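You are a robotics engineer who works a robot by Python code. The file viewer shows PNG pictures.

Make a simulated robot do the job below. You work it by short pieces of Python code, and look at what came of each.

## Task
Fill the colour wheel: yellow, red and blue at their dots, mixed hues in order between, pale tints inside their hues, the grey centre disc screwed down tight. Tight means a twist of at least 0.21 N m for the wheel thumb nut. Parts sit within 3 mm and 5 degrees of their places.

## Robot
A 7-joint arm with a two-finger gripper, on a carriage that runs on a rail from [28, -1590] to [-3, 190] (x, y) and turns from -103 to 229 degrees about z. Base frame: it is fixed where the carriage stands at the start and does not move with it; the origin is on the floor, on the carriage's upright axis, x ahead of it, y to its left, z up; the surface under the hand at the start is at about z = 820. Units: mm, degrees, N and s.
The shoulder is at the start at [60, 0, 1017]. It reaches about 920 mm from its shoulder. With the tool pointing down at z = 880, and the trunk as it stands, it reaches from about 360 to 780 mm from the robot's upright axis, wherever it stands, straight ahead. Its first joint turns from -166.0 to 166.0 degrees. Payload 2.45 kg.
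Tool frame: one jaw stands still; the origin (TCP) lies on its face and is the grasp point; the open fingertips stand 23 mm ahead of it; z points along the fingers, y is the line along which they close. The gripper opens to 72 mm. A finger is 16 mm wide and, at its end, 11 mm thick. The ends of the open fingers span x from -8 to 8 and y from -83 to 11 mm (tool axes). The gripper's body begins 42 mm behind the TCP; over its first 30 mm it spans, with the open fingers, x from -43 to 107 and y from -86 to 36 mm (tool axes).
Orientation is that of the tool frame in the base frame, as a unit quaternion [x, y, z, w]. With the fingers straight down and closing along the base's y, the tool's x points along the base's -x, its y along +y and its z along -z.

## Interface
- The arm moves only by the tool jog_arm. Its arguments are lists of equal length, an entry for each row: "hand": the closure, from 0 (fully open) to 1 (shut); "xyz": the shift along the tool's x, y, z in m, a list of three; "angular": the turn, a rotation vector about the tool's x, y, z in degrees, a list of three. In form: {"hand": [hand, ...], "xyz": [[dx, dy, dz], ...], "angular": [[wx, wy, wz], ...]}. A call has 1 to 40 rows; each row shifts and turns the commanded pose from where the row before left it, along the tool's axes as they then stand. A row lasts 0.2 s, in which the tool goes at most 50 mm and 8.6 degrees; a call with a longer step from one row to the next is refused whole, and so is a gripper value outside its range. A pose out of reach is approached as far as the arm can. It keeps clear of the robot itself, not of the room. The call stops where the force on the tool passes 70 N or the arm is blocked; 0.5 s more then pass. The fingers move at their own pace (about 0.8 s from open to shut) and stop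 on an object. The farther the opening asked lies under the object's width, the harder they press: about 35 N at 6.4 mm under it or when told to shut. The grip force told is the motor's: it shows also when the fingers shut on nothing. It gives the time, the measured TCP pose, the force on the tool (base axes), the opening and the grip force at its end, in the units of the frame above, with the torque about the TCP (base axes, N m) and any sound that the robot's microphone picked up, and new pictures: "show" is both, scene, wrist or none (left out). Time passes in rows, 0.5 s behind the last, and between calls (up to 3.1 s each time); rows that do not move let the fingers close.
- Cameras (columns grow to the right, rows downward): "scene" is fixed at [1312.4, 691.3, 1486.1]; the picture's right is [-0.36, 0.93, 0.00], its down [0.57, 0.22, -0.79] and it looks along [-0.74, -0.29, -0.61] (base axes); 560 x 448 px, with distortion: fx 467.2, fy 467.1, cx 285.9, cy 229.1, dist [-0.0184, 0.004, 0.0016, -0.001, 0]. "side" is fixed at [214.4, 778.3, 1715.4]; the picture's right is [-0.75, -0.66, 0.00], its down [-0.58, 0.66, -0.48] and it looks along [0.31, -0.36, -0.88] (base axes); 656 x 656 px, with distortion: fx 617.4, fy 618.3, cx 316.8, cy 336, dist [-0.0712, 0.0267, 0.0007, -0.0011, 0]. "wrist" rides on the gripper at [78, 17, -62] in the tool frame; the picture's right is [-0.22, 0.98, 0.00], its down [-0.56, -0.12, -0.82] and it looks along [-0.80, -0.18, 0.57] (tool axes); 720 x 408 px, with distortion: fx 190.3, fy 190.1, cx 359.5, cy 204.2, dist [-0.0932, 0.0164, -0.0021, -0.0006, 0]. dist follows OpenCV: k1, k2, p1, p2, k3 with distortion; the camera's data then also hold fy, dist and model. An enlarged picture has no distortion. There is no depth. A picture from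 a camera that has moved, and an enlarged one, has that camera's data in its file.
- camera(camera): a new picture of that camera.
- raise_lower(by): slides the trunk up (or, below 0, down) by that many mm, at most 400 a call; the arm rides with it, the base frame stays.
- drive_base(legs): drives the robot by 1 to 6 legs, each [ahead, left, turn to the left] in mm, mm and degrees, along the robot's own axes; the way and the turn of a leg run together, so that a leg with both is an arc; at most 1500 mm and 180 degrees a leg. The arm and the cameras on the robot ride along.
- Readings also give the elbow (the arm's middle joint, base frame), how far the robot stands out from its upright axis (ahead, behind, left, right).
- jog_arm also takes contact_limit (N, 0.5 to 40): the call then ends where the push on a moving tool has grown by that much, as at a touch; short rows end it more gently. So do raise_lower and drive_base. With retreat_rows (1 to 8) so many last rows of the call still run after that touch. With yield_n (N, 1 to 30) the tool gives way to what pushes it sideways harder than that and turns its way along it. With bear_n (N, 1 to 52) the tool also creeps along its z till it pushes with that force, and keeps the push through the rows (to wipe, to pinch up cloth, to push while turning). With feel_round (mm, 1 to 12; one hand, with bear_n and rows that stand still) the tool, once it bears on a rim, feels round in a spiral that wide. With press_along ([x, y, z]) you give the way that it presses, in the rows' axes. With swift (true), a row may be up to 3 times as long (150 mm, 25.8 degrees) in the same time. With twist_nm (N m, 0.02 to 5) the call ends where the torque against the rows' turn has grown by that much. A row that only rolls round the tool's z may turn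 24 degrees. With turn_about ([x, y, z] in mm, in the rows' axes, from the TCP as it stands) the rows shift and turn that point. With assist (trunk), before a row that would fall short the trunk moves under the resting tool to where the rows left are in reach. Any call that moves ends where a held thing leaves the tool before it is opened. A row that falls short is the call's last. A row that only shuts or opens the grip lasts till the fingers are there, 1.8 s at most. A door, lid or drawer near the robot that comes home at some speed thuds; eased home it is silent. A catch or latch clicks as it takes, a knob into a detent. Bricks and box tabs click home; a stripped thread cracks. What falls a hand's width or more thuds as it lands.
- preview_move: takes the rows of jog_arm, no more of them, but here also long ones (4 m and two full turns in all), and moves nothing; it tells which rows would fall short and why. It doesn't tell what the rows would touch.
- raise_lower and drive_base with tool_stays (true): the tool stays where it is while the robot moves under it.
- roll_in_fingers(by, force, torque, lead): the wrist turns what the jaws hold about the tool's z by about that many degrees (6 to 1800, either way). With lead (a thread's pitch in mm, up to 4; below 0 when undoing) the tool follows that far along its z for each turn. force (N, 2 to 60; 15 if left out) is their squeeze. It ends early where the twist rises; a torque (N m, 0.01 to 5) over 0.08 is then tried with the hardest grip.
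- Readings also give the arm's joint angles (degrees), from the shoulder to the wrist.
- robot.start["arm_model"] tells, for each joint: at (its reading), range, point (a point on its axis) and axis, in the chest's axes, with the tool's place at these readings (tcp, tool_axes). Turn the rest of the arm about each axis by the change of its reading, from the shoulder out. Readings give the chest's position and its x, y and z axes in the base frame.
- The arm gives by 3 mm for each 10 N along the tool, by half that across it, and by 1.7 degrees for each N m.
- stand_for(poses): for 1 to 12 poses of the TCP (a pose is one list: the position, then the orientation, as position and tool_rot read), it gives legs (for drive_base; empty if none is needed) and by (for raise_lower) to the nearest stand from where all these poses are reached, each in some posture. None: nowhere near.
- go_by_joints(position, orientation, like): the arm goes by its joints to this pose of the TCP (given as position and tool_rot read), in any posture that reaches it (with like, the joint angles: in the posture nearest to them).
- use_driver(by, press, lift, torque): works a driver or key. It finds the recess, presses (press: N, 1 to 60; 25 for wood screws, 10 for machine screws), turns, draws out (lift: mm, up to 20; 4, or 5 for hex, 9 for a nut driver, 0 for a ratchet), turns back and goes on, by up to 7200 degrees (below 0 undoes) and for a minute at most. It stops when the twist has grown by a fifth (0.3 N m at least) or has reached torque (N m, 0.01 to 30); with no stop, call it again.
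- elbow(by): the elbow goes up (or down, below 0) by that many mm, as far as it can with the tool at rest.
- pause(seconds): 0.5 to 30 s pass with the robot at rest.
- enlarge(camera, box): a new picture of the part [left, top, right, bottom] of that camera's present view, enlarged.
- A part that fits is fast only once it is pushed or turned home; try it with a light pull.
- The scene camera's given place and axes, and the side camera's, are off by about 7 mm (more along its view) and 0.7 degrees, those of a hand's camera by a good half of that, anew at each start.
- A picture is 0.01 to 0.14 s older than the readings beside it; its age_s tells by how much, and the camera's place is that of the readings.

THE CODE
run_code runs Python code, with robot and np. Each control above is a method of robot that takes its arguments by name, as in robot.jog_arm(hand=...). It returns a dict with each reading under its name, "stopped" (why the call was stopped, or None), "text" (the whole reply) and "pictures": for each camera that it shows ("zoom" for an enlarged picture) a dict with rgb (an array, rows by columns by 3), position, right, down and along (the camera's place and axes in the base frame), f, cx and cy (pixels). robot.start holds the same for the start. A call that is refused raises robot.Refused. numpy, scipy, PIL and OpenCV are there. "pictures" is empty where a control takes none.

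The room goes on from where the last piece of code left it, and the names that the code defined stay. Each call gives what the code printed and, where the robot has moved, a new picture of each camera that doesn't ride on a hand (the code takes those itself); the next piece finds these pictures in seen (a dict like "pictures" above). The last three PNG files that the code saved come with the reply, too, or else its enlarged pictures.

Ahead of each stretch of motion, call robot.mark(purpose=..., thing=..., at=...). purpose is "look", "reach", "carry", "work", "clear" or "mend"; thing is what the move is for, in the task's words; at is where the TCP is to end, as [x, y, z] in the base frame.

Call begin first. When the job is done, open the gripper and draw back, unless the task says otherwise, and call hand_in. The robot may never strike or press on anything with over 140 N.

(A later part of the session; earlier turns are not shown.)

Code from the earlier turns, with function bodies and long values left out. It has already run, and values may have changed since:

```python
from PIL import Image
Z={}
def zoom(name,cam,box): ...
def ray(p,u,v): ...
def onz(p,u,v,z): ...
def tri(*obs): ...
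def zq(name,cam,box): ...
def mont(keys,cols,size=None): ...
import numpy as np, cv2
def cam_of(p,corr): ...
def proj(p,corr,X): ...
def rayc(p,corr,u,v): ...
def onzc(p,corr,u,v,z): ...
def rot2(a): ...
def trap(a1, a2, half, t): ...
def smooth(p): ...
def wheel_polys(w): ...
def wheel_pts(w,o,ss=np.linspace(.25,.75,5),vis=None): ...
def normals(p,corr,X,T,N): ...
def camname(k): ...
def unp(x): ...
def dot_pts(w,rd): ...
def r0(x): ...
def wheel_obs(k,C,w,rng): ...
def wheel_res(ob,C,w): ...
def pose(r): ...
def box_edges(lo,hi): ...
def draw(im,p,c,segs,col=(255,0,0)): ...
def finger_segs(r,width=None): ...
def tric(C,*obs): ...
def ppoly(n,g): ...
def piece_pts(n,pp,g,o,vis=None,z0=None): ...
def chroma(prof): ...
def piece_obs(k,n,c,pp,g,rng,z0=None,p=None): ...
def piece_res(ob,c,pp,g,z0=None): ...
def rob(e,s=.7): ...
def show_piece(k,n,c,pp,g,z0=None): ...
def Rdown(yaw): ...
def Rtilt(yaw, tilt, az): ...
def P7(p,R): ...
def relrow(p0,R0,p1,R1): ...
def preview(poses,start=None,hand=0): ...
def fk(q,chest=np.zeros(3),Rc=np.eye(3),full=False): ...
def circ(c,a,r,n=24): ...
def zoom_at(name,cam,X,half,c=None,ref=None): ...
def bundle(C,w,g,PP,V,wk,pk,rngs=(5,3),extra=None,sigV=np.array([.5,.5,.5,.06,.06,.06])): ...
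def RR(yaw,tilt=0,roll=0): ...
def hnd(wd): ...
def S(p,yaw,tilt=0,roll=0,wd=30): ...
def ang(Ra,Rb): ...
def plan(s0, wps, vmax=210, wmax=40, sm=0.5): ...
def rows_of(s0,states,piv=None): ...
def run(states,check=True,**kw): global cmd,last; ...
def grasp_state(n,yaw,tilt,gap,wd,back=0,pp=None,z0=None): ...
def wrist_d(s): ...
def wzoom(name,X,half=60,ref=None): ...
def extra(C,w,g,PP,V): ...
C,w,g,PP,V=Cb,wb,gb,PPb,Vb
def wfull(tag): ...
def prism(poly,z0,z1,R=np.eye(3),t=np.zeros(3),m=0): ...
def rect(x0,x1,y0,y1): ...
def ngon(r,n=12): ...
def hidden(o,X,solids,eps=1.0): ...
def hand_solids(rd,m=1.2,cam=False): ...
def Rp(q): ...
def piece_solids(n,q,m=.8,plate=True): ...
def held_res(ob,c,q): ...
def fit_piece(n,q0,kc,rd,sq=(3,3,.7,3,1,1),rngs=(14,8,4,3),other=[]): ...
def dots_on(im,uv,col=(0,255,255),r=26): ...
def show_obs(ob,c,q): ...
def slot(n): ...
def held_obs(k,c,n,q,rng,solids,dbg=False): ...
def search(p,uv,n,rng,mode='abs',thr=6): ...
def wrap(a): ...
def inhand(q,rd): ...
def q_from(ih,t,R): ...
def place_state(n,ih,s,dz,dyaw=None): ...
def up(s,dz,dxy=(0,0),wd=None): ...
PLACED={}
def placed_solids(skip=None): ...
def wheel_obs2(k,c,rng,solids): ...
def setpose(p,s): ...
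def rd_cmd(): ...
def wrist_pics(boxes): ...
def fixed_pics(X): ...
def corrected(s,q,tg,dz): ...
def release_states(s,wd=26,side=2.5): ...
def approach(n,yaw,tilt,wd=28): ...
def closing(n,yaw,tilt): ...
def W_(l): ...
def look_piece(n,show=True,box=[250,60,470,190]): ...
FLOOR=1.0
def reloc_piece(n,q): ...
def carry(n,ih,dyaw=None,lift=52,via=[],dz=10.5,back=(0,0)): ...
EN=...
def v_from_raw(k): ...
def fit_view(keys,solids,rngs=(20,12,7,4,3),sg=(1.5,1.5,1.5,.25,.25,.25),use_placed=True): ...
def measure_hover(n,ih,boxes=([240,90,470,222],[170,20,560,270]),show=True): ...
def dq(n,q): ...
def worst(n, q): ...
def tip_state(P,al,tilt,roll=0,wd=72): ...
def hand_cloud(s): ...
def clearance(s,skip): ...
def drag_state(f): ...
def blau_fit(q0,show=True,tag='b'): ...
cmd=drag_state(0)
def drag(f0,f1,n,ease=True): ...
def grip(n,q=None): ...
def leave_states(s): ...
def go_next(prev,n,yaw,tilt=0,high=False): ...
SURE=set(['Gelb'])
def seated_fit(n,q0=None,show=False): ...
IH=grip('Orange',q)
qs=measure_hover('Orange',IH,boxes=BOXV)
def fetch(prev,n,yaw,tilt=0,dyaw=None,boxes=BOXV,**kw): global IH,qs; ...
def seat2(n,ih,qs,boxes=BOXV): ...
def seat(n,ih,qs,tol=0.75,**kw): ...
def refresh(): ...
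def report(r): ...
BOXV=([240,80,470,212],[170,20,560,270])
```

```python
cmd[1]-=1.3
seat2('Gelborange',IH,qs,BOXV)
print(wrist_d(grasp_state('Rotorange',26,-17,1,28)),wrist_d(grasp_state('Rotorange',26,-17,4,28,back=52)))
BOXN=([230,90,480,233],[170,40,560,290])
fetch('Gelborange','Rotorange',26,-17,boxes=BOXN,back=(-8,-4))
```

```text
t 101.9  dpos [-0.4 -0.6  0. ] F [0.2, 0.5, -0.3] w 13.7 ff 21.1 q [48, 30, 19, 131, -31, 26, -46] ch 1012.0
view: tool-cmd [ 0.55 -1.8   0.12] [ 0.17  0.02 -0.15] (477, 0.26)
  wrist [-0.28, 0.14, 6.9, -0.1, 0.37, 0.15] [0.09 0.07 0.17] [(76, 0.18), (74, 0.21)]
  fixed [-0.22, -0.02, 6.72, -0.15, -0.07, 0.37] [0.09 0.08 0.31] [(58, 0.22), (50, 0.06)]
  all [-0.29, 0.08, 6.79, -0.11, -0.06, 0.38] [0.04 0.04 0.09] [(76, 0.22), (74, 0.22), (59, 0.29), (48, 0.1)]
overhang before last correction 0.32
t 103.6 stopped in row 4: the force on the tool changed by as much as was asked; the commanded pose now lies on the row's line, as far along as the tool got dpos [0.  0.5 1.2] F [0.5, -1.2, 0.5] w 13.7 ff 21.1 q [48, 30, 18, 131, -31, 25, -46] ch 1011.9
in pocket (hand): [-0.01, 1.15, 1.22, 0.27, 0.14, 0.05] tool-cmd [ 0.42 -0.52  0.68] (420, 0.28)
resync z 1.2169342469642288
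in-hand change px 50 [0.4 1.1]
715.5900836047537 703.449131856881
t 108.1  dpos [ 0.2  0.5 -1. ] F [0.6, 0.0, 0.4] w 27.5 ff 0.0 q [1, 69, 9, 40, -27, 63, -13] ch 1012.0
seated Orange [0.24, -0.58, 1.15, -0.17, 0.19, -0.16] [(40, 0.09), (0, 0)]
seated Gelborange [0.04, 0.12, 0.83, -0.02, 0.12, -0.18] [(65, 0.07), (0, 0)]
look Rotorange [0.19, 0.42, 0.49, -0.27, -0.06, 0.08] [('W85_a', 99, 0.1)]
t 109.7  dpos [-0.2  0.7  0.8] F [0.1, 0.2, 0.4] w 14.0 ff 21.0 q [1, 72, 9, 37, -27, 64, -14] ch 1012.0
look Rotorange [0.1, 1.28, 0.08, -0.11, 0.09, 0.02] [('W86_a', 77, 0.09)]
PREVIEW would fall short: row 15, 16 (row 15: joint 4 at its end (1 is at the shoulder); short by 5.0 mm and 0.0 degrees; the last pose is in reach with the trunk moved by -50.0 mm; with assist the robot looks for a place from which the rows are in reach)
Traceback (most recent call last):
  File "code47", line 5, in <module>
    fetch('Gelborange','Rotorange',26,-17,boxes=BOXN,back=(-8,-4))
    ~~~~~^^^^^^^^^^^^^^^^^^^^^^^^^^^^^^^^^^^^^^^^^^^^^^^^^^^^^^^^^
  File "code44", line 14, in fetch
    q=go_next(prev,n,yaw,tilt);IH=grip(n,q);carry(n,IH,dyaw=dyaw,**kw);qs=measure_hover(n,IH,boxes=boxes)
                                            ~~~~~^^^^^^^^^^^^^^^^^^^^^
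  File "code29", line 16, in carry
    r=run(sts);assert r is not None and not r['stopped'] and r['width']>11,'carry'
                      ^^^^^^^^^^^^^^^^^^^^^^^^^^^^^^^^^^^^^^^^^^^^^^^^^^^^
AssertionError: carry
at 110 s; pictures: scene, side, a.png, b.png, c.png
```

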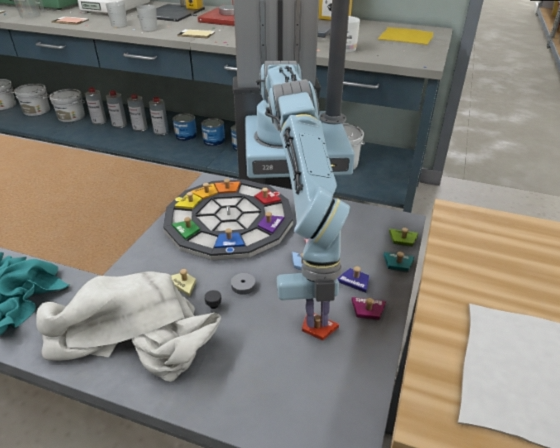

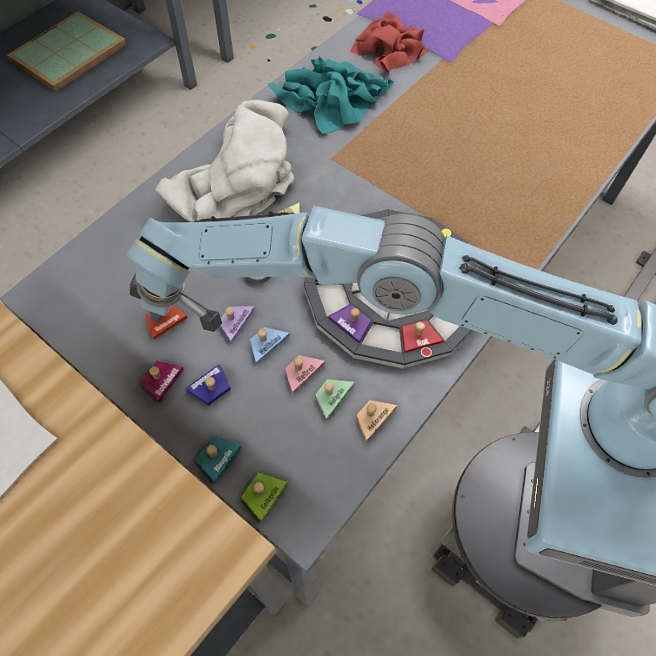

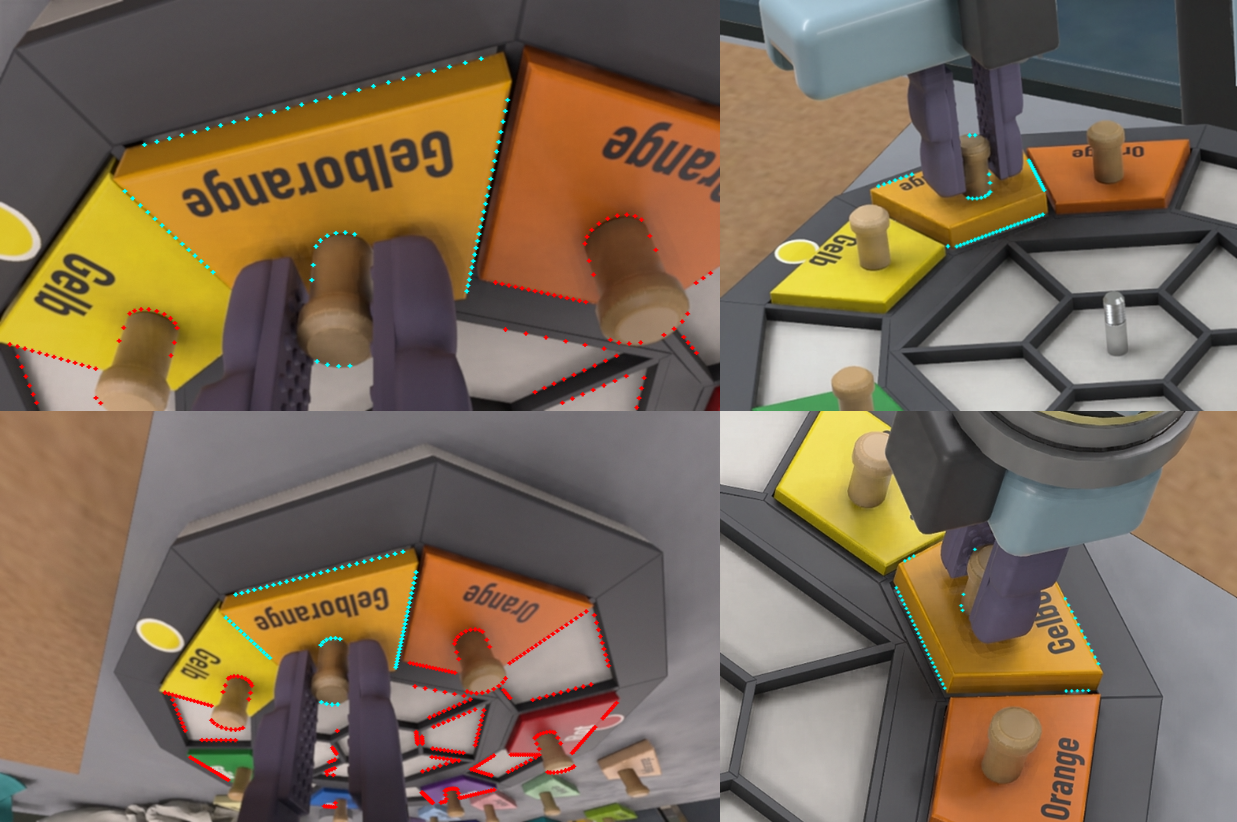

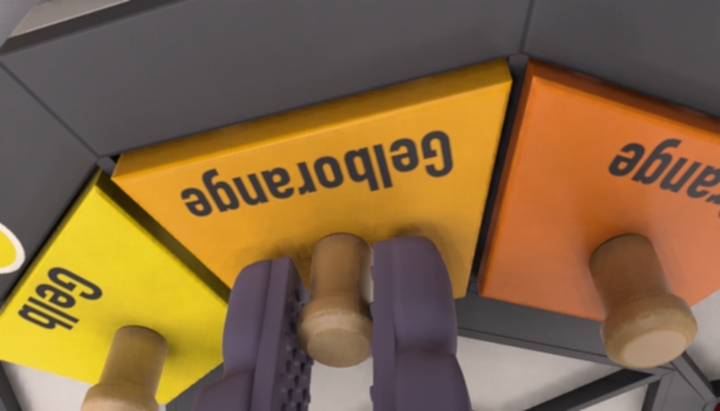

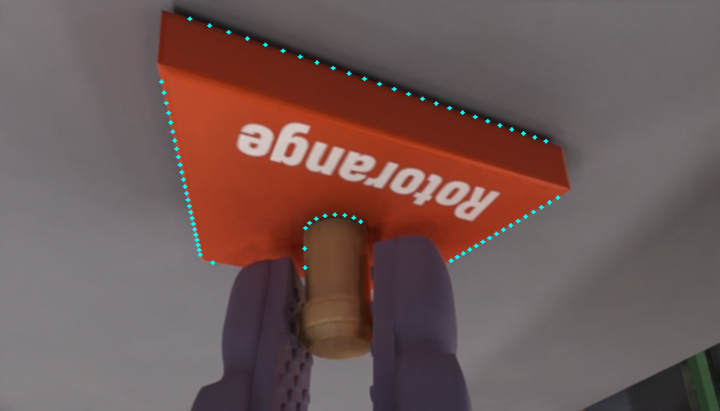

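```python
n='Rotorange'
hov=place_state(n,IH,cmd,13);hi=up(hov,85)
robot.mark(purpose='carry',thing=EN[n]+' piece',at=up(hov,-12)[:3].round().tolist())
u=(hov[:2]-cmd[:2]);u/=np.linalg.norm(u)
sts=plan(cmd,[(up(cmd,38,(-8,-4)),150),up(cmd,64,u*30+(-8,-4)),hi],sm=0.5)
r=run(sts);assert r is not None and not r['stopped']
r=robot.raise_lower(by=-85);cmd[2]-=85;last=r;report(r)
qs=measure_hover(n,IH,boxes=BOXN)
```

```text
t 113.3  dpos [-0.6  0.3 -0.4] F [0.2, 0.3, 0.0] w 14.0 ff 21.0 q [62, 10, 43, 144, 1, 16, -38] ch 1011.8
t 114.9  dpos [ 1.5  2.3 -0.4] F [-0.6, 0.2, -0.4] w 14.0 ff 20.8 q [64, 10, 45, 144, -1, 16, -36] ch 928.1
view: tool-cmd [0.77 0.33 0.12] [-0.18 -0.03  0.18] (621, 0.3)
  wrist [0.69, 0.25, 13.24, 0.16, -0.27, 0.05] [0.17 0.07 0.19] [(75, 0.18), (81, 0.26)]
  fixed [0.8, 0.4, 13.22, 0.24, -0.02, 0.06] [0.06 0.08 0.15] [(86, 0.16), (67, 0.19)]
  all [0.81, 0.31, 13.16, 0.28, -0.11, -0.05] [0.05 0.04 0.11] [(73, 0.2), (81, 0.25), (86, 0.22), (67, 0.18)]
at 115 s; pictures: scene, side, a.png
```

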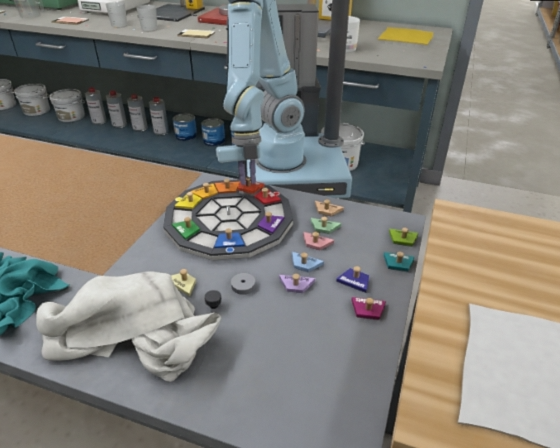

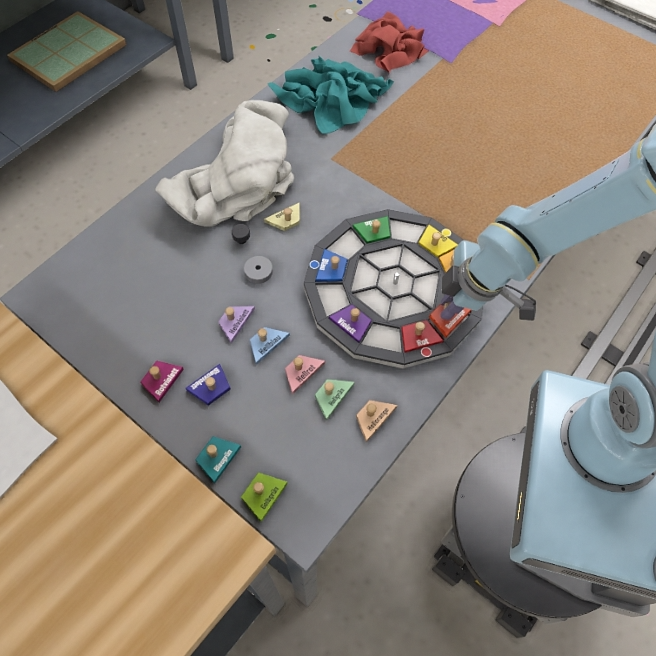

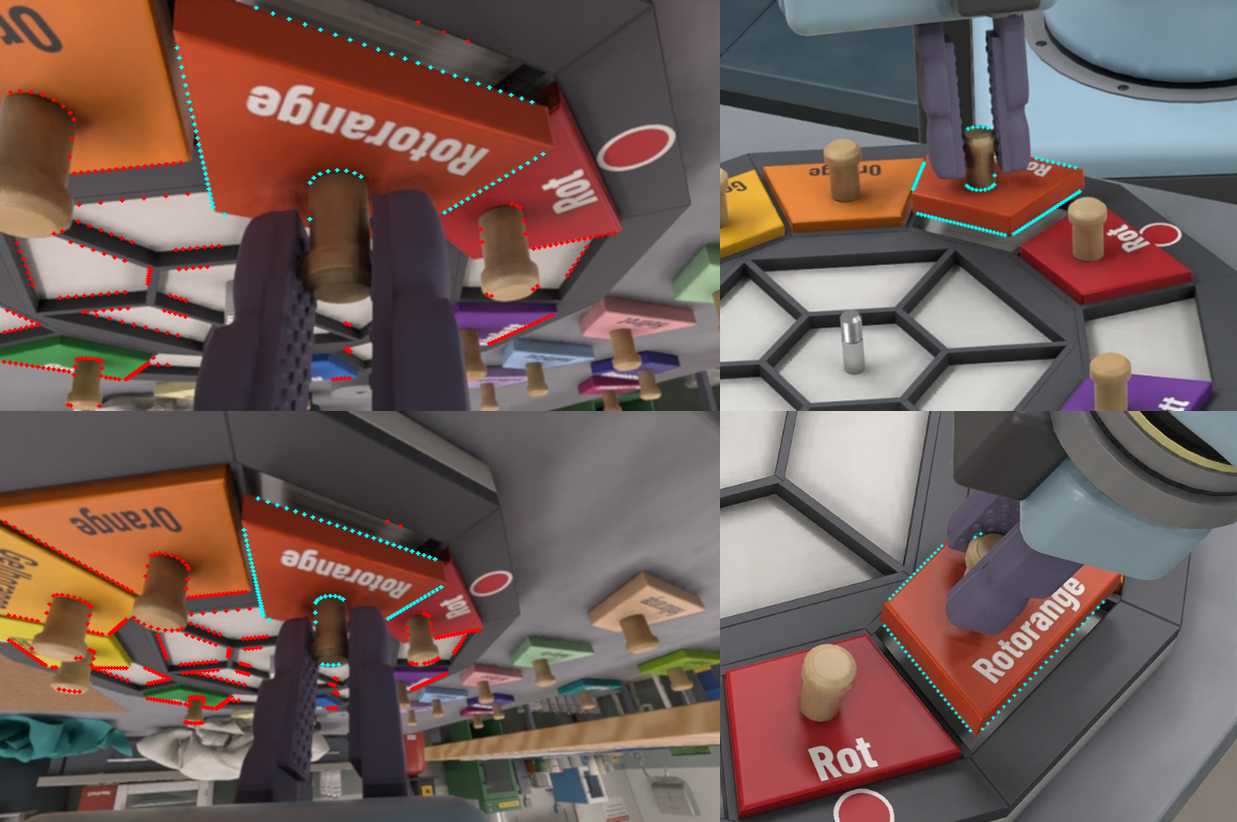

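```python
import inspect
FF=np.array([0,.15,0,0,0,0])
def seat(n,ih,qs,tol=0.75,**kw):
    q=qs[-1];tg=slot(n)
    for it in range(3):
        assert np.linalg.norm(qs[0][:2]-q[:2])<0.6,'cameras disagree'
        if worst(n,q)<(tol if it==0 else 0.9): break
        s1=corrected(cmd,q,tg+(FF if it==0 else 0),min(7.3,dq(n,q)[2]));run([s1],check=False)
        qs=measure_hover(n,ih,**kw);q=qs[-1]
    print('overhang before last correction',round(worst(n,q),2))
    s1=corrected(cmd,q,tg+[-.1,-.25,0,0,0,0],min(6.9,dq(n,q)[2]));h=min(6.9,dq(n,q)[2])-FLOOR
    r=run([s1]+[up(s1,-d) for d in (1.6,h-1.6,h+0.3)],check=False,contact_limit=4)
    ks=wrist_pics(kw['boxes']);rd=rd_cmd();qk=q_from(ih,*pose(rd))
    v,wo,info=fit_view(ks,hand_solids(rd,2)+piece_solids(n,qk,3))
    o0,R0=cam_of(Z[ks[0]],C['wrist']);o1,R1_=cam_of(Z[ks[0]],C['wrist']+v);M=R1_.T@R0;t=o1+M@(cmd[:3]-o0)
    qk=q_from(ih,t,M@RR(*cmd[3:6]));print('in pocket (hand):',dq(n,qk).round(2).tolist(),'tool-cmd',(t-cmd[:3]).round(2),info)
    Image.fromarray(Z[ks[0]]['rgb']).save('b.png')
    return r,dq(n,qk)
seat2('Rotorange',IH,qs,BOXN)
robot.mark(purpose='clear',thing='red-orange piece',at=up(cmd,85)[:3].round().tolist())
r=run(release_states(cmd,26,3.3),check=False)
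r=robot.raise_lower(by=85);cmd[2]+=85;last=r;report(r)
PLACED['Rotorange']=slot('Rotorange')+[0,0,FLOOR,0,0,0];refresh()
```

```text
t 115.6  dpos [ 0.4  0.9 -0.2] F [0.5, -0.5, -0.7] w 14.0 ff 20.9 q [63, 11, 44, 144, -1, 15, -35] ch 928.1
view: tool-cmd [ 0.63 -0.28 -0.24] [ 0.29  0.14 -0.08] (592, 0.32)
  wrist [-0.37, -0.29, 6.98, -0.29, 0.39, 0.17] [0.17 0.07 0.18] [(74, 0.12), (81, 0.19)]
  fixed [-0.28, -0.07, 7.03, -0.3, 0.54, 0.23] [0.06 0.08 0.15] [(79, 0.1), (67, 0.19)]
  all [-0.26, -0.23, 6.92, -0.23, 0.45, 0.03] [0.05 0.04 0.11] [(74, 0.15), (81, 0.24), (79, 0.12), (67, 0.34)]
overhang before last correction 0.37
t 117.1 stopped in row 4: the force on the tool changed by as much as was asked; the commanded pose now lies on the row's line, as far along as the tool got dpos [0.6 1.6 1.5] F [0.1, -0.1, 0.4] w 14.0 ff 20.8 q [61, 12, 42, 145, -2, 13, -34] ch 928.1
in pocket (hand): [-0.52, -0.21, 1.07, -0.13, 0.21, 0.11] tool-cmd [ 0.18 -0.1   0.17] (552, 0.33)
resync z 1.482749719324147
in-hand change px 56 [0.8 1. ]
t 118.0  dpos [ 0.1  0.9 -0.8] F [-0.3, 0.1, -0.7] w 25.5 ff 0.1 q [60, 12, 42, 145, -2, 13, -33] ch 928.1
t 119.6  dpos [-0.6  1.6 -1.2] F [-0.4, -0.1, -0.3] w 25.5 ff 0.1 q [60, 12, 42, 145, -2, 13, -33] ch 1014.2
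seated Orange [0.23, -0.54, 1.13, -0.04, 0.15, -0.1] [(40, 0.09), (25, 0.05)]
seated Gelborange [0.46, 0.37, 1.13, -0.03, 0.13, -0.19] [(65, 0.09), (12, 0.06)]
seated Rotorange [-0.11, -0.46, 1.31, -0.23, 0.13, -0.15] [(64, 0.31), (70, 0.14)]
at 120 s; pictures: scene, side, a.png, b.png
```

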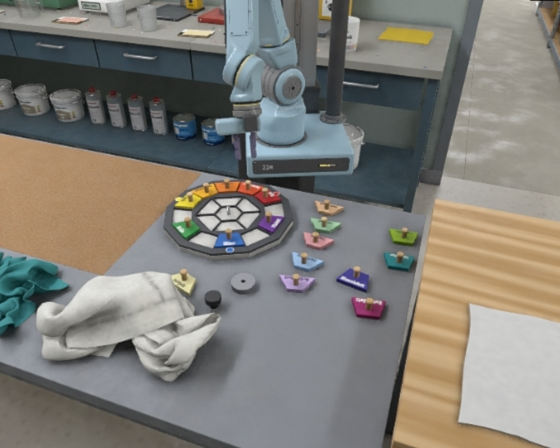

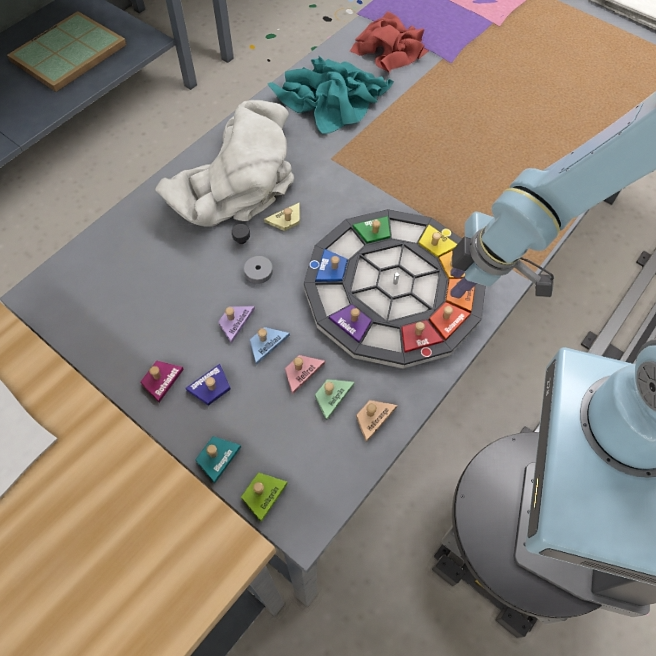

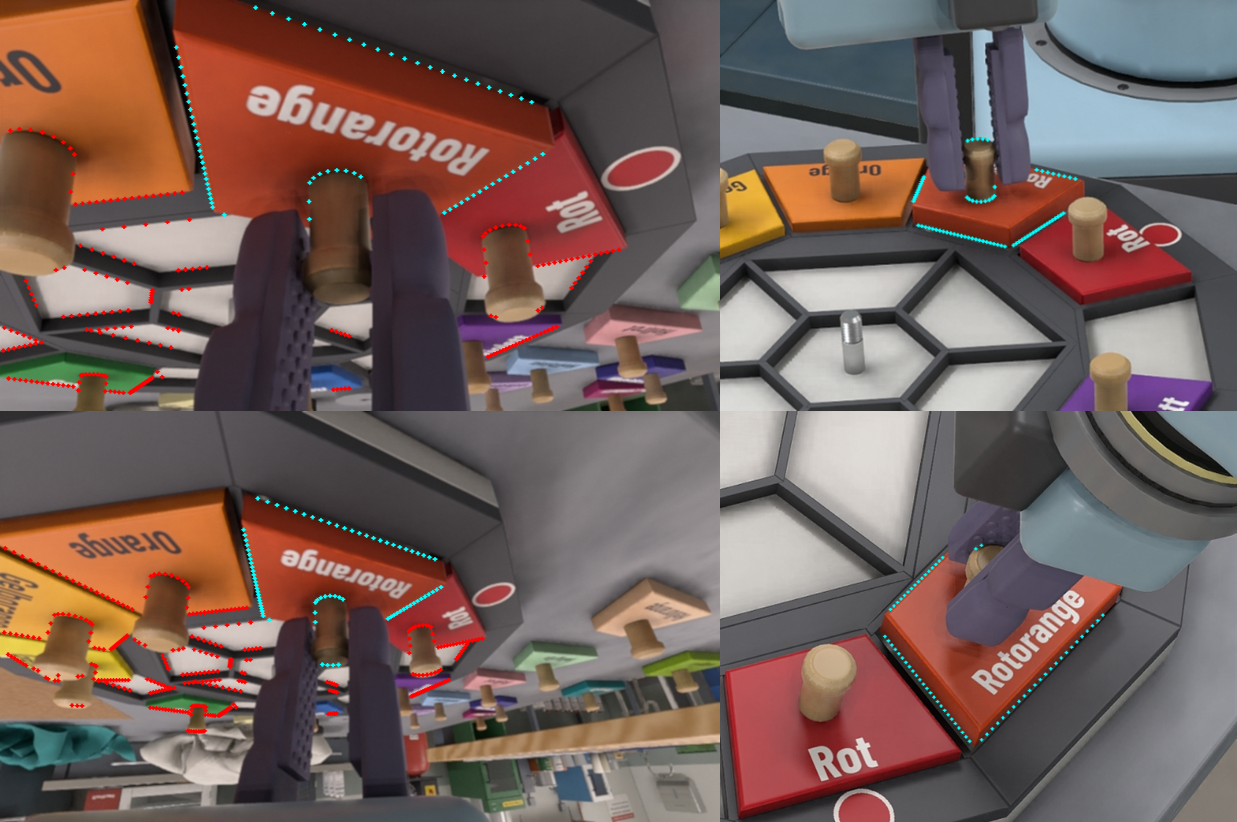

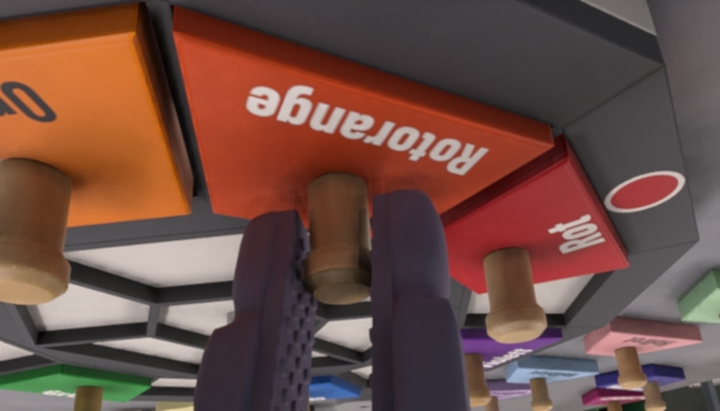

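```python
cmd[:3]+=[0,.5,-.8]
n='Rotviolett';yaw,tilt=34,-9
print(wrist_d(grasp_state(n,yaw,tilt,1,28)))
robot.mark(purpose='reach',thing=EN[n]+' piece',at=grasp_state(n,yaw,tilt,.3,9)[:3].round().tolist())
top=grasp_state(n,yaw,tilt,4,28,back=52)
sts=plan(cmd,[top,(grasp_state(n,yaw,tilt,4,28,back=19),110)],sm=0.4)
r=run(sts);assert r is not None and not r['stopped']
refresh()
q=look_piece(n);assert np.linalg.norm(q[:2]-PP[n][:2])<3.5
IH=grip(n,q);carry(n,IH,back=(-6,-4));qs=measure_hover(n,IH,boxes=BOXV)
```

```text
714.4783702116857
t 123.1  dpos [-1.3 -0.5  0.4] F [1.0, -0.4, -0.1] w 27.6 ff 0.1 q [-6, 69, 12, 40, -33, 74, -16] ch 1012.6
seated Gelborange [0.04, 0.1, 0.82, -0.02, 0.11, -0.19] [(65, 0.08), (0, 0)]
look Rotviolett [2.12, 1.36, 0.05, -0.28, -0.07, 0.0] [('W97_a', 95, 0.11)]
t 124.6  dpos [ 0.   1.5 -1.5] F [0.5, -0.9, -0.3] w 13.4 ff 25.3 q [-6, 72, 11, 37, -33, 74, -16] ch 1012.6
look Rotviolett [0.25, 1.16, 1.36, -0.09, -0.02, -0.1] [('W98_a', 74, 0.07)]
t 128.1  dpos [-0.6  0.2 -0.6] F [-0.5, 0.7, 0.4] w 13.4 ff 20.9 q [-7, 31, -12, 127, -12, 22, 62] ch 1012.5
view: tool-cmd [ 0.28  0.78 -0.91] [-0.   -0.    0.07] (552, 0.33)
  wrist [0.28, 0.89, 9.73, 0.11, -0.41, 0.02] [0.07 0.09 0.21] [(75, 0.12), (79, 0.21)]
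  fixed [0.33, 1.32, 10.21, 0.25, -0.41, 0.03] [0.11 0.1  0.22] [(63, 0.25), (18, 0.09)]
  all [0.16, 1.17, 9.94, 0.02, -0.21, 0.33] [0.05 0.06 0.13] [(74, 0.46), (77, 0.13), (62, 0.35), (18, 0.5)]
at 128 s; pictures: scene, side, c.png, a.png
```

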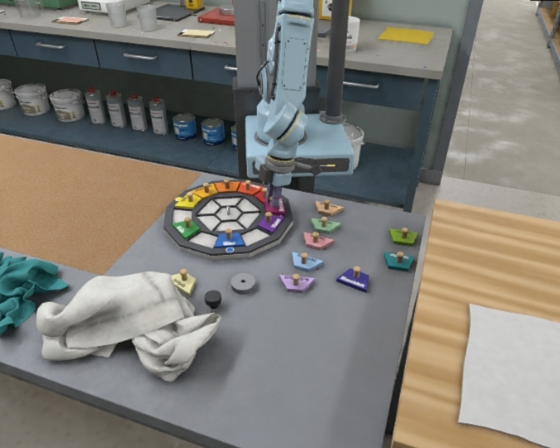

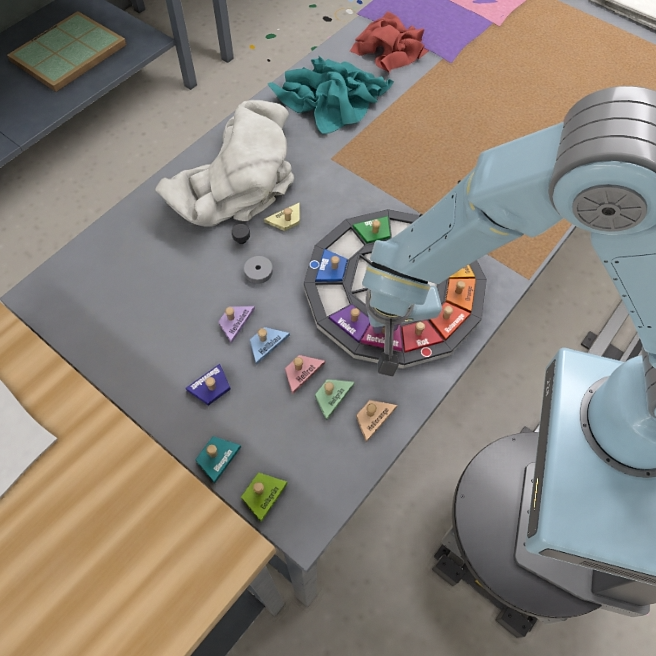

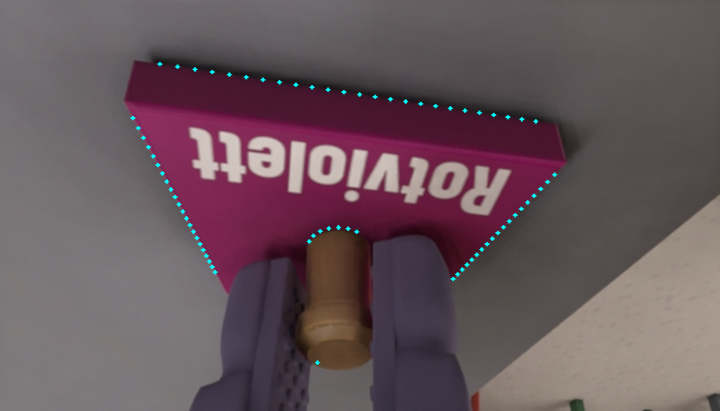

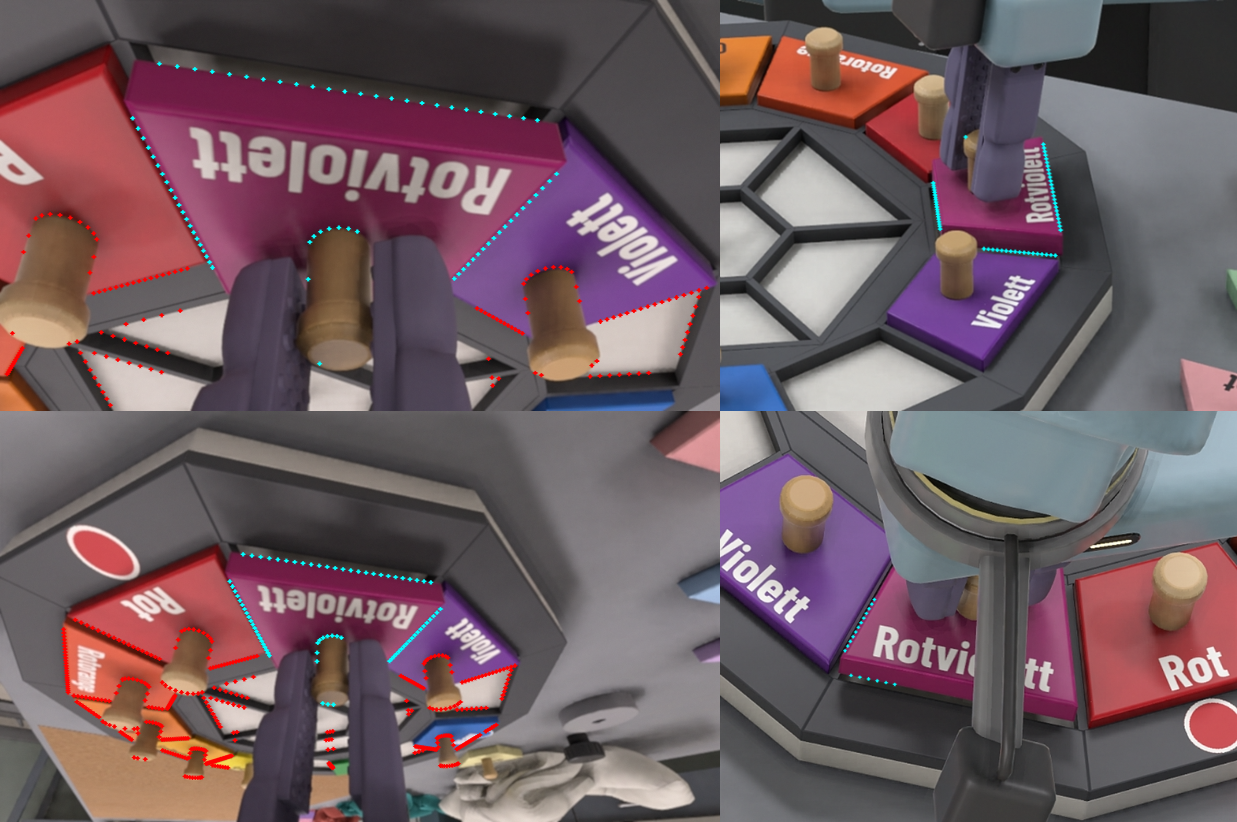

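```python
seat2('Rotviolett',IH,qs,BOXV)
fetch('Rotviolett','Gelbgruen',6,boxes=BOXV,back=(0,-2))
```

```text
t 128.5  dpos [-0.2  2.1 -0.9] F [0.3, 0.1, 0.7] w 13.4 ff 21.2 q [-7, 31, -12, 127, -11, 22, 62] ch 1012.5
view: tool-cmd [ 0.16  1.8  -0.72] [ 0.01 -0.02  0.13] (550, 0.34)
  wrist [0.02, 0.91, 7.26, 0.19, -0.36, -0.07] [0.07 0.09 0.21] [(75, 0.11), (79, 0.23)]
  fixed [-0.09, 1.32, 7.77, 0.38, -0.48, -0.12] [0.11 0.11 0.24] [(43, 0.27), (18, 0.11)]
  all [-0.11, 1.18, 7.45, 0.15, -0.23, 0.28] [0.05 0.06 0.13] [(75, 0.4), (79, 0.14), (43, 0.52), (18, 0.16)]
t 129.0  dpos [ 0.5 -0.4 -0.5] F [-1.1, 0.5, -0.7] w 13.4 ff 21.2 q [-6, 31, -12, 127, -11, 21, 61] ch 1012.5
view: tool-cmd [-0.43  0.82 -0.89] [0.01 0.01 0.26] (548, 0.33)
  wrist [-0.45, -1.26, 7.02, 0.19, -0.4, -0.19] [0.07 0.09 0.21] [(75, 0.11), (79, 0.2)]
  fixed [-0.7, -0.81, 7.65, 0.15, -0.44, -0.35] [0.11 0.1  0.23] [(45, 0.15), (18, 0.04)]
  all [-0.68, -0.9, 7.26, 0.04, -0.01, 0.33] [0.05 0.07 0.14] [(75, 0.59), (79, 0.09), (45, 0.44), (18, 0.23)]
t 129.5  dpos [-0.2  0.9 -0. ] F [0.1, -0.2, -0.3] w 13.4 ff 21.4 q [-6, 31, -12, 127, -11, 22, 61] ch 1012.5
view: tool-cmd [-0.23  0.19 -0.79] [ 0.01 -0.01  0.28] (534, 0.32)
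  wrist [0.44, -1.03, 7.03, 0.12, -0.34, -0.07] [0.07 0.09 0.21] [(75, 0.13), (79, 0.27)]
  fixed [0.31, -0.56, 7.52, 0.21, -0.33, -0.11] [0.11 0.1  0.23] [(45, 0.14), (18, 0.02)]
  all [0.26, -0.7, 7.25, -0.0, -0.11, 0.47] [0.05 0.06 0.13] [(76, 0.54), (78, 0.19), (45, 0.36), (18, 0.12)]
overhang before last correction 0.74
t 130.6  dpos [-0.2  2.5  0.4] F [-0.1, 0.3, -0.9] w 13.4 ff 20.6 q [-6, 32, -12, 127, -11, 20, 62] ch 1012.5
in pocket (hand): [0.21, -0.06, 0.81, 0.07, -0.11, 0.05] tool-cmd [-0.06  0.82 -0.35] (521, 0.31)
in-hand change px 52 [0.6 1. ]
t 134.2  dpos [-0.7  1.1 -1.8] F [-0.8, -0.1, 0.7] w 27.8 ff 0.0 q [-21, 48, 8, 86, -22, 54, 37] ch 1012.7
seated Gelborange [0.04, 0.12, 0.83, -0.04, 0.13, -0.17] [(65, 0.07), (0, 0)]
seated Rotviolett [-0.31, 0.18, 1.42, -0.17, 0.28, -0.3] [(61, 0.06), (0, 0)]
look Gelbgruen [2.12, 1.05, 0.55, 0.01, -0.01, -0.06] [('W111_a', 93, 0.11)]
t 136.1  dpos [-1.3  1.3 -0.2] F [0.8, -0.2, 0.0] w 13.7 ff 20.9 q [-21, 49, 8, 87, -22, 52, 37] ch 1012.7
look Gelbgruen [1.16, 1.24, 0.43, 0.16, 0.23, -0.06] [('W112_a', 74, 0.18)]
t 140.3  dpos [ 0.1 -0.8 -0.3] F [-0.3, 0.4, -0.9] w 13.7 ff 20.5 q [57, 42, 33, 109, -46, 46, -105] ch 1012.6
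view: tool-cmd [ 0.97 -1.55 -0.36] [ 0.24  0.16 -0.03] (592, 0.36)
  wrist [0.82, -1.58, 10.5, 0.02, 0.16, 0.73] [0.05 0.11 0.17] [(75, 0.1), (76, 0.19)]
  fixed [1.05, -1.59, 10.36, -0.22, 0.49, 0.68] [0.05 0.07 0.16] [(67, 0.33), (88, 0.15)]
  all [0.88, -1.52, 10.55, -0.1, 0.41, 0.83] [0.04 0.05 0.09] [(75, 0.35), (76, 0.12), (67, 0.47), (89, 0.19)]
at 140 s; pictures: scene, side, b.png, c.png, a.png
```

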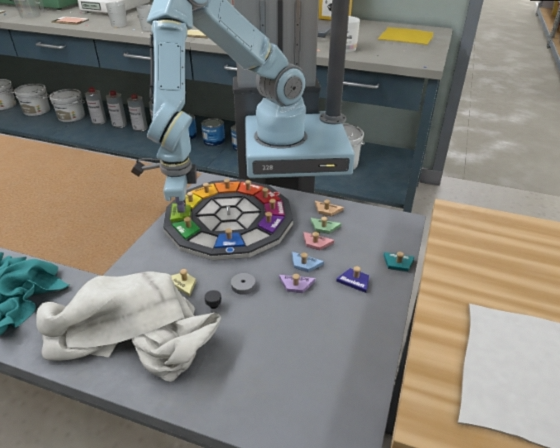

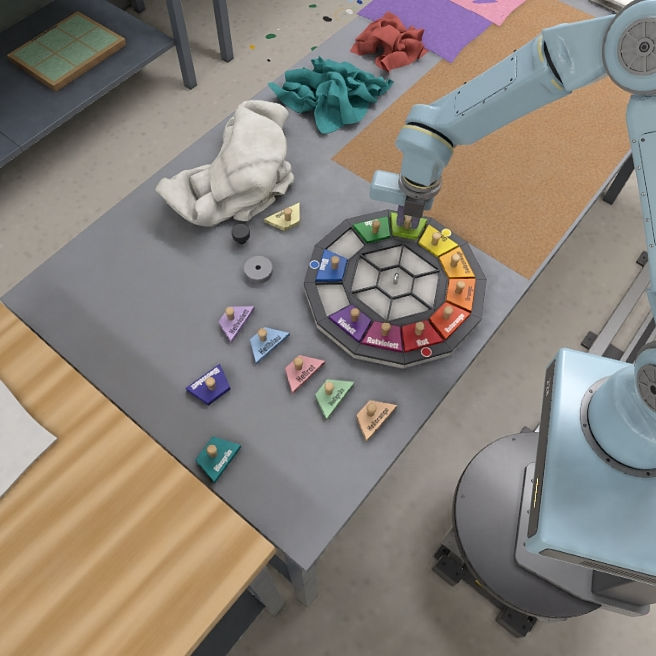

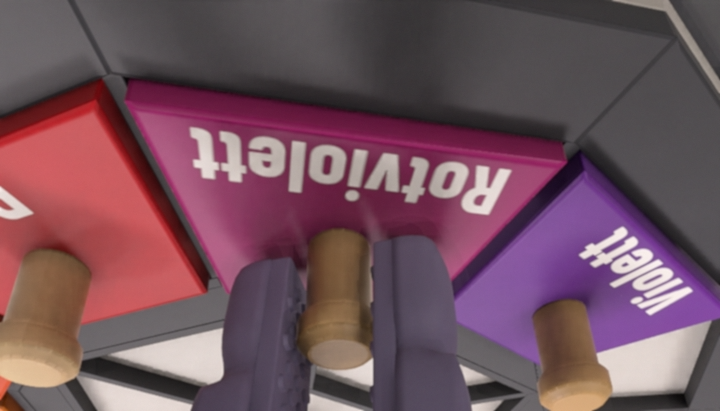

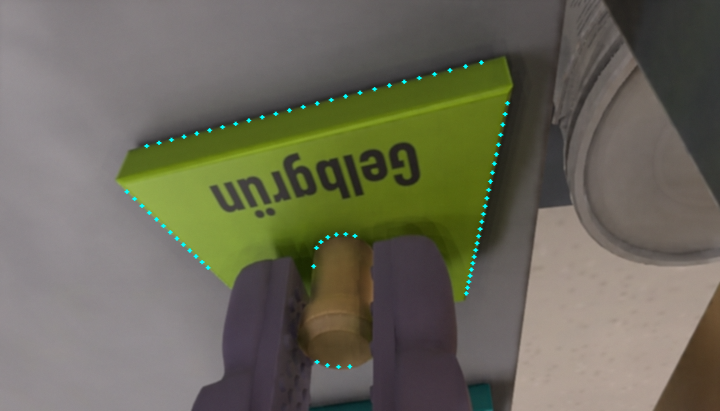

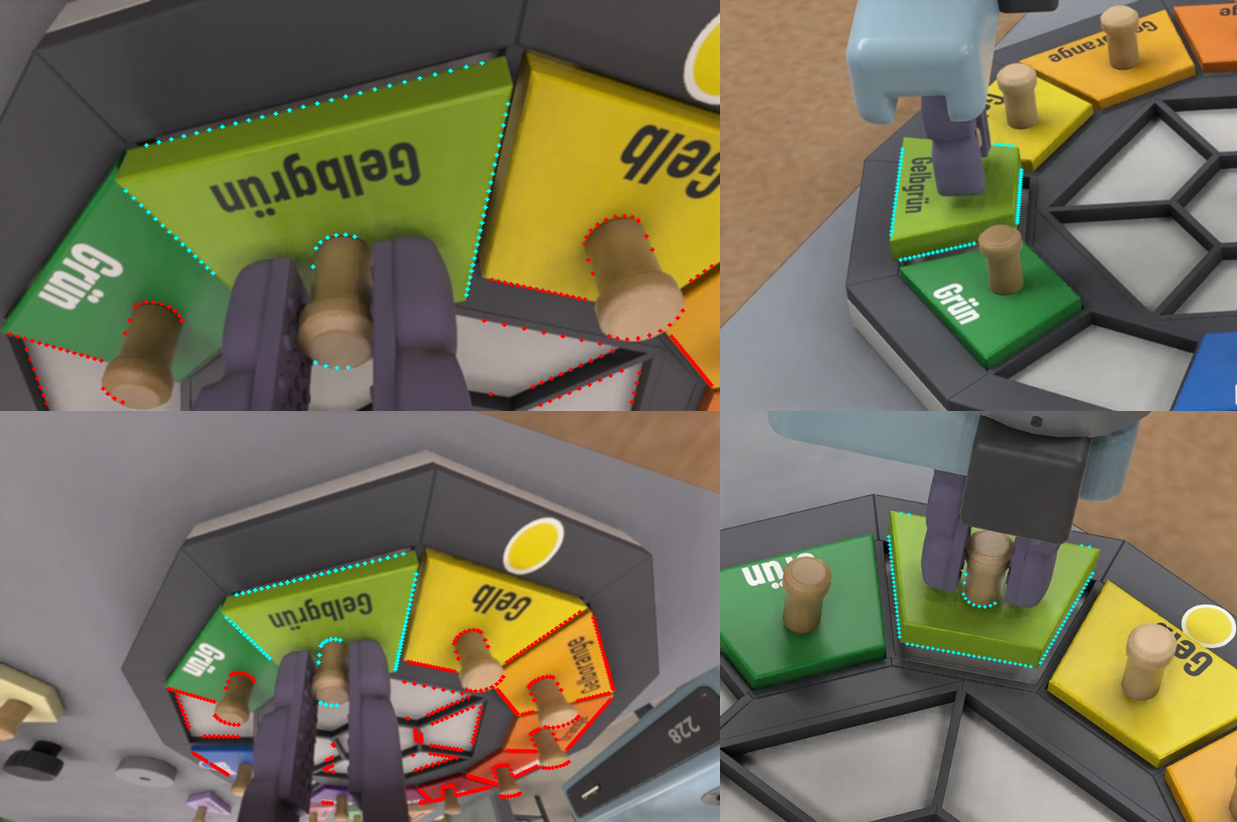

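```python
def seat(n,ih,qs,tol=0.75,**kw):
    q=qs[-1];tg=slot(n);hist=[]
    def aim(dz,off):
        s=corrected(cmd,q,tg+off,dz);hist.append(corrected(cmd,q,tg,dz)[[0,1,3]])
        if len(hist)>1:
            dlt=(np.mean(hist[:-1],0)-hist[-1])*.33;s[[0,1,3]]+=dlt
        return s
    for it in range(3):
        assert np.linalg.norm(qs[0][:2]-q[:2])<0.6,'cameras disagree'
        if worst(n,q)<(tol if it==0 else 0.9): break
        run([aim(min(7.4,dq(n,q)[2]),0)],check=False)
        qs=measure_hover(n,ih,**kw);q=qs[-1]
    print('overhang before last correction',round(worst(n,q),2))
    s1=aim(min(6.9,dq(n,q)[2]),np.array([-.1,-.15,0,0,0,0]));h=min(6.9,dq(n,q)[2])-FLOOR
    r=run([s1]+[up(s1,-d) for d in (1.6,h-1.6,h+0.2)],check=False,contact_limit=4)
    ks=wrist_pics(kw['boxes']);rd=rd_cmd();qk=q_from(ih,*pose(rd))
    v,wo,info=fit_view(ks,hand_solids(rd,2)+piece_solids(n,qk,3))
    o0,R0=cam_of(Z[ks[0]],C['wrist']);o1,R1_=cam_of(Z[ks[0]],C['wrist']+v);M=R1_.T@R0;t=o1+M@(cmd[:3]-o0)
    qk=q_from(ih,t,M@RR(*cmd[3:6]));print('in pocket (hand):',dq(n,qk).round(2).tolist(),'tool-cmd',(t-cmd[:3]).round(2),info)
    Image.fromarray(Z[ks[0]]['rgb']).save('b.png')
    return r,dq(n,qk)
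seat2('Gelbgruen',IH,qs,BOXV)
fetch('Gelbgruen','Blaugruen',95,dyaw=-191,boxes=BOXV,back=(0,-4))
```

```text
t 140.8  dpos [-0.1 -0.5 -0.2] F [-0.6, 0.2, 0.1] w 13.7 ff 20.8 q [56, 42, 33, 110, -46, 45, -104] ch 1012.6
view: tool-cmd [ 1.2  -1.38 -0.17] [ 0.25  0.15 -0.17] (592, 0.37)
  wrist [0.17, 0.13, 7.53, -0.08, 0.21, 0.57] [0.05 0.11 0.17] [(74, 0.13), (75, 0.15)]
  fixed [0.32, -0.02, 7.99, -0.26, 0.48, 0.51] [0.06 0.08 0.17] [(50, 0.37), (89, 0.13)]
  all [0.26, 0.0, 7.93, -0.21, 0.63, 0.83] [0.04 0.05 0.09] [(75, 0.24), (76, 0.2), (50, 0.39), (89, 0.12)]
overhang before last correction 0.24
t 142.0  dpos [-1.5  0.2  0.8] F [-0.4, 0.2, 2.8] w 13.7 ff 21.4 q [56, 42, 32, 110, -47, 44, -104] ch 1012.7
in pocket (hand): [-0.01, 0.9, 0.9, 0.3, 0.18, 0.32] tool-cmd [ 1.22 -0.6   0.68] (518, 0.37)
in-hand change px 49 [0.7 1.1]
t 146.7  dpos [3.1 0.4 1.1] F [0.1, -0.5, -0.7] w 27.5 ff 0.1 q [-6, 56, 27, 73, -44, 67, -52] ch 1012.7
seated Gelborange [0.04, 0.12, 0.83, -0.05, 0.13, -0.17] [(65, 0.08), (0, 0)]
seated Rotviolett [-0.31, 0.19, 1.42, -0.18, 0.29, -0.28] [(61, 0.06), (0, 0)]
seated Gelbgruen [-0.06, 0.31, 0.92, 0.14, -0.06, -0.42] [(61, 0.06), (0, 0)]
look Blaugruen [-2.1, 1.81, -1.03, -0.23, -0.17, 0.02] [('W122_a', 94, 0.12)]
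t 148.8  dpos [ 0.4 -0.2  1.3] F [-0.7, 0.0, 0.6] w 13.6 ff 21.1 q [-6, 58, 28, 72, -46, 65, -50] ch 1012.7
look Blaugruen [-1.26, 0.22, -0.66, -0.11, -0.06, 0.03] [('W123_a', 73, 0.1)]
t 155.2  dpos [ 0.4  0.4 -1.2] F [0.8, -0.2, -0.5] w 13.6 ff 21.2 q [13, 44, -14, 95, 2, 50, 73] ch 1012.3
view: tool-cmd [ 0.17  1.12 -0.6 ] [ 0.03 -0.03  0.08] (514, 0.21)
  wrist [0.23, 1.35, 9.95, 0.13, 0.53, -0.11] [0.07 0.1  0.11] [(73, 0.19), (73, 0.15)]
  fixed [-0.12, 1.04, 9.5, 0.22, 0.4, -0.23] [0.07 0.08 0.18] [(81, 0.15), (66, 0.15)]
  all [0.09, 1.07, 9.48, 0.43, 0.41, -0.75] [0.04 0.06 0.11] [(73, 0.25), (73, 0.28), (81, 0.14), (66, 0.32)]
at 155 s; pictures: scene, side, b.png, c.png, a.png
```

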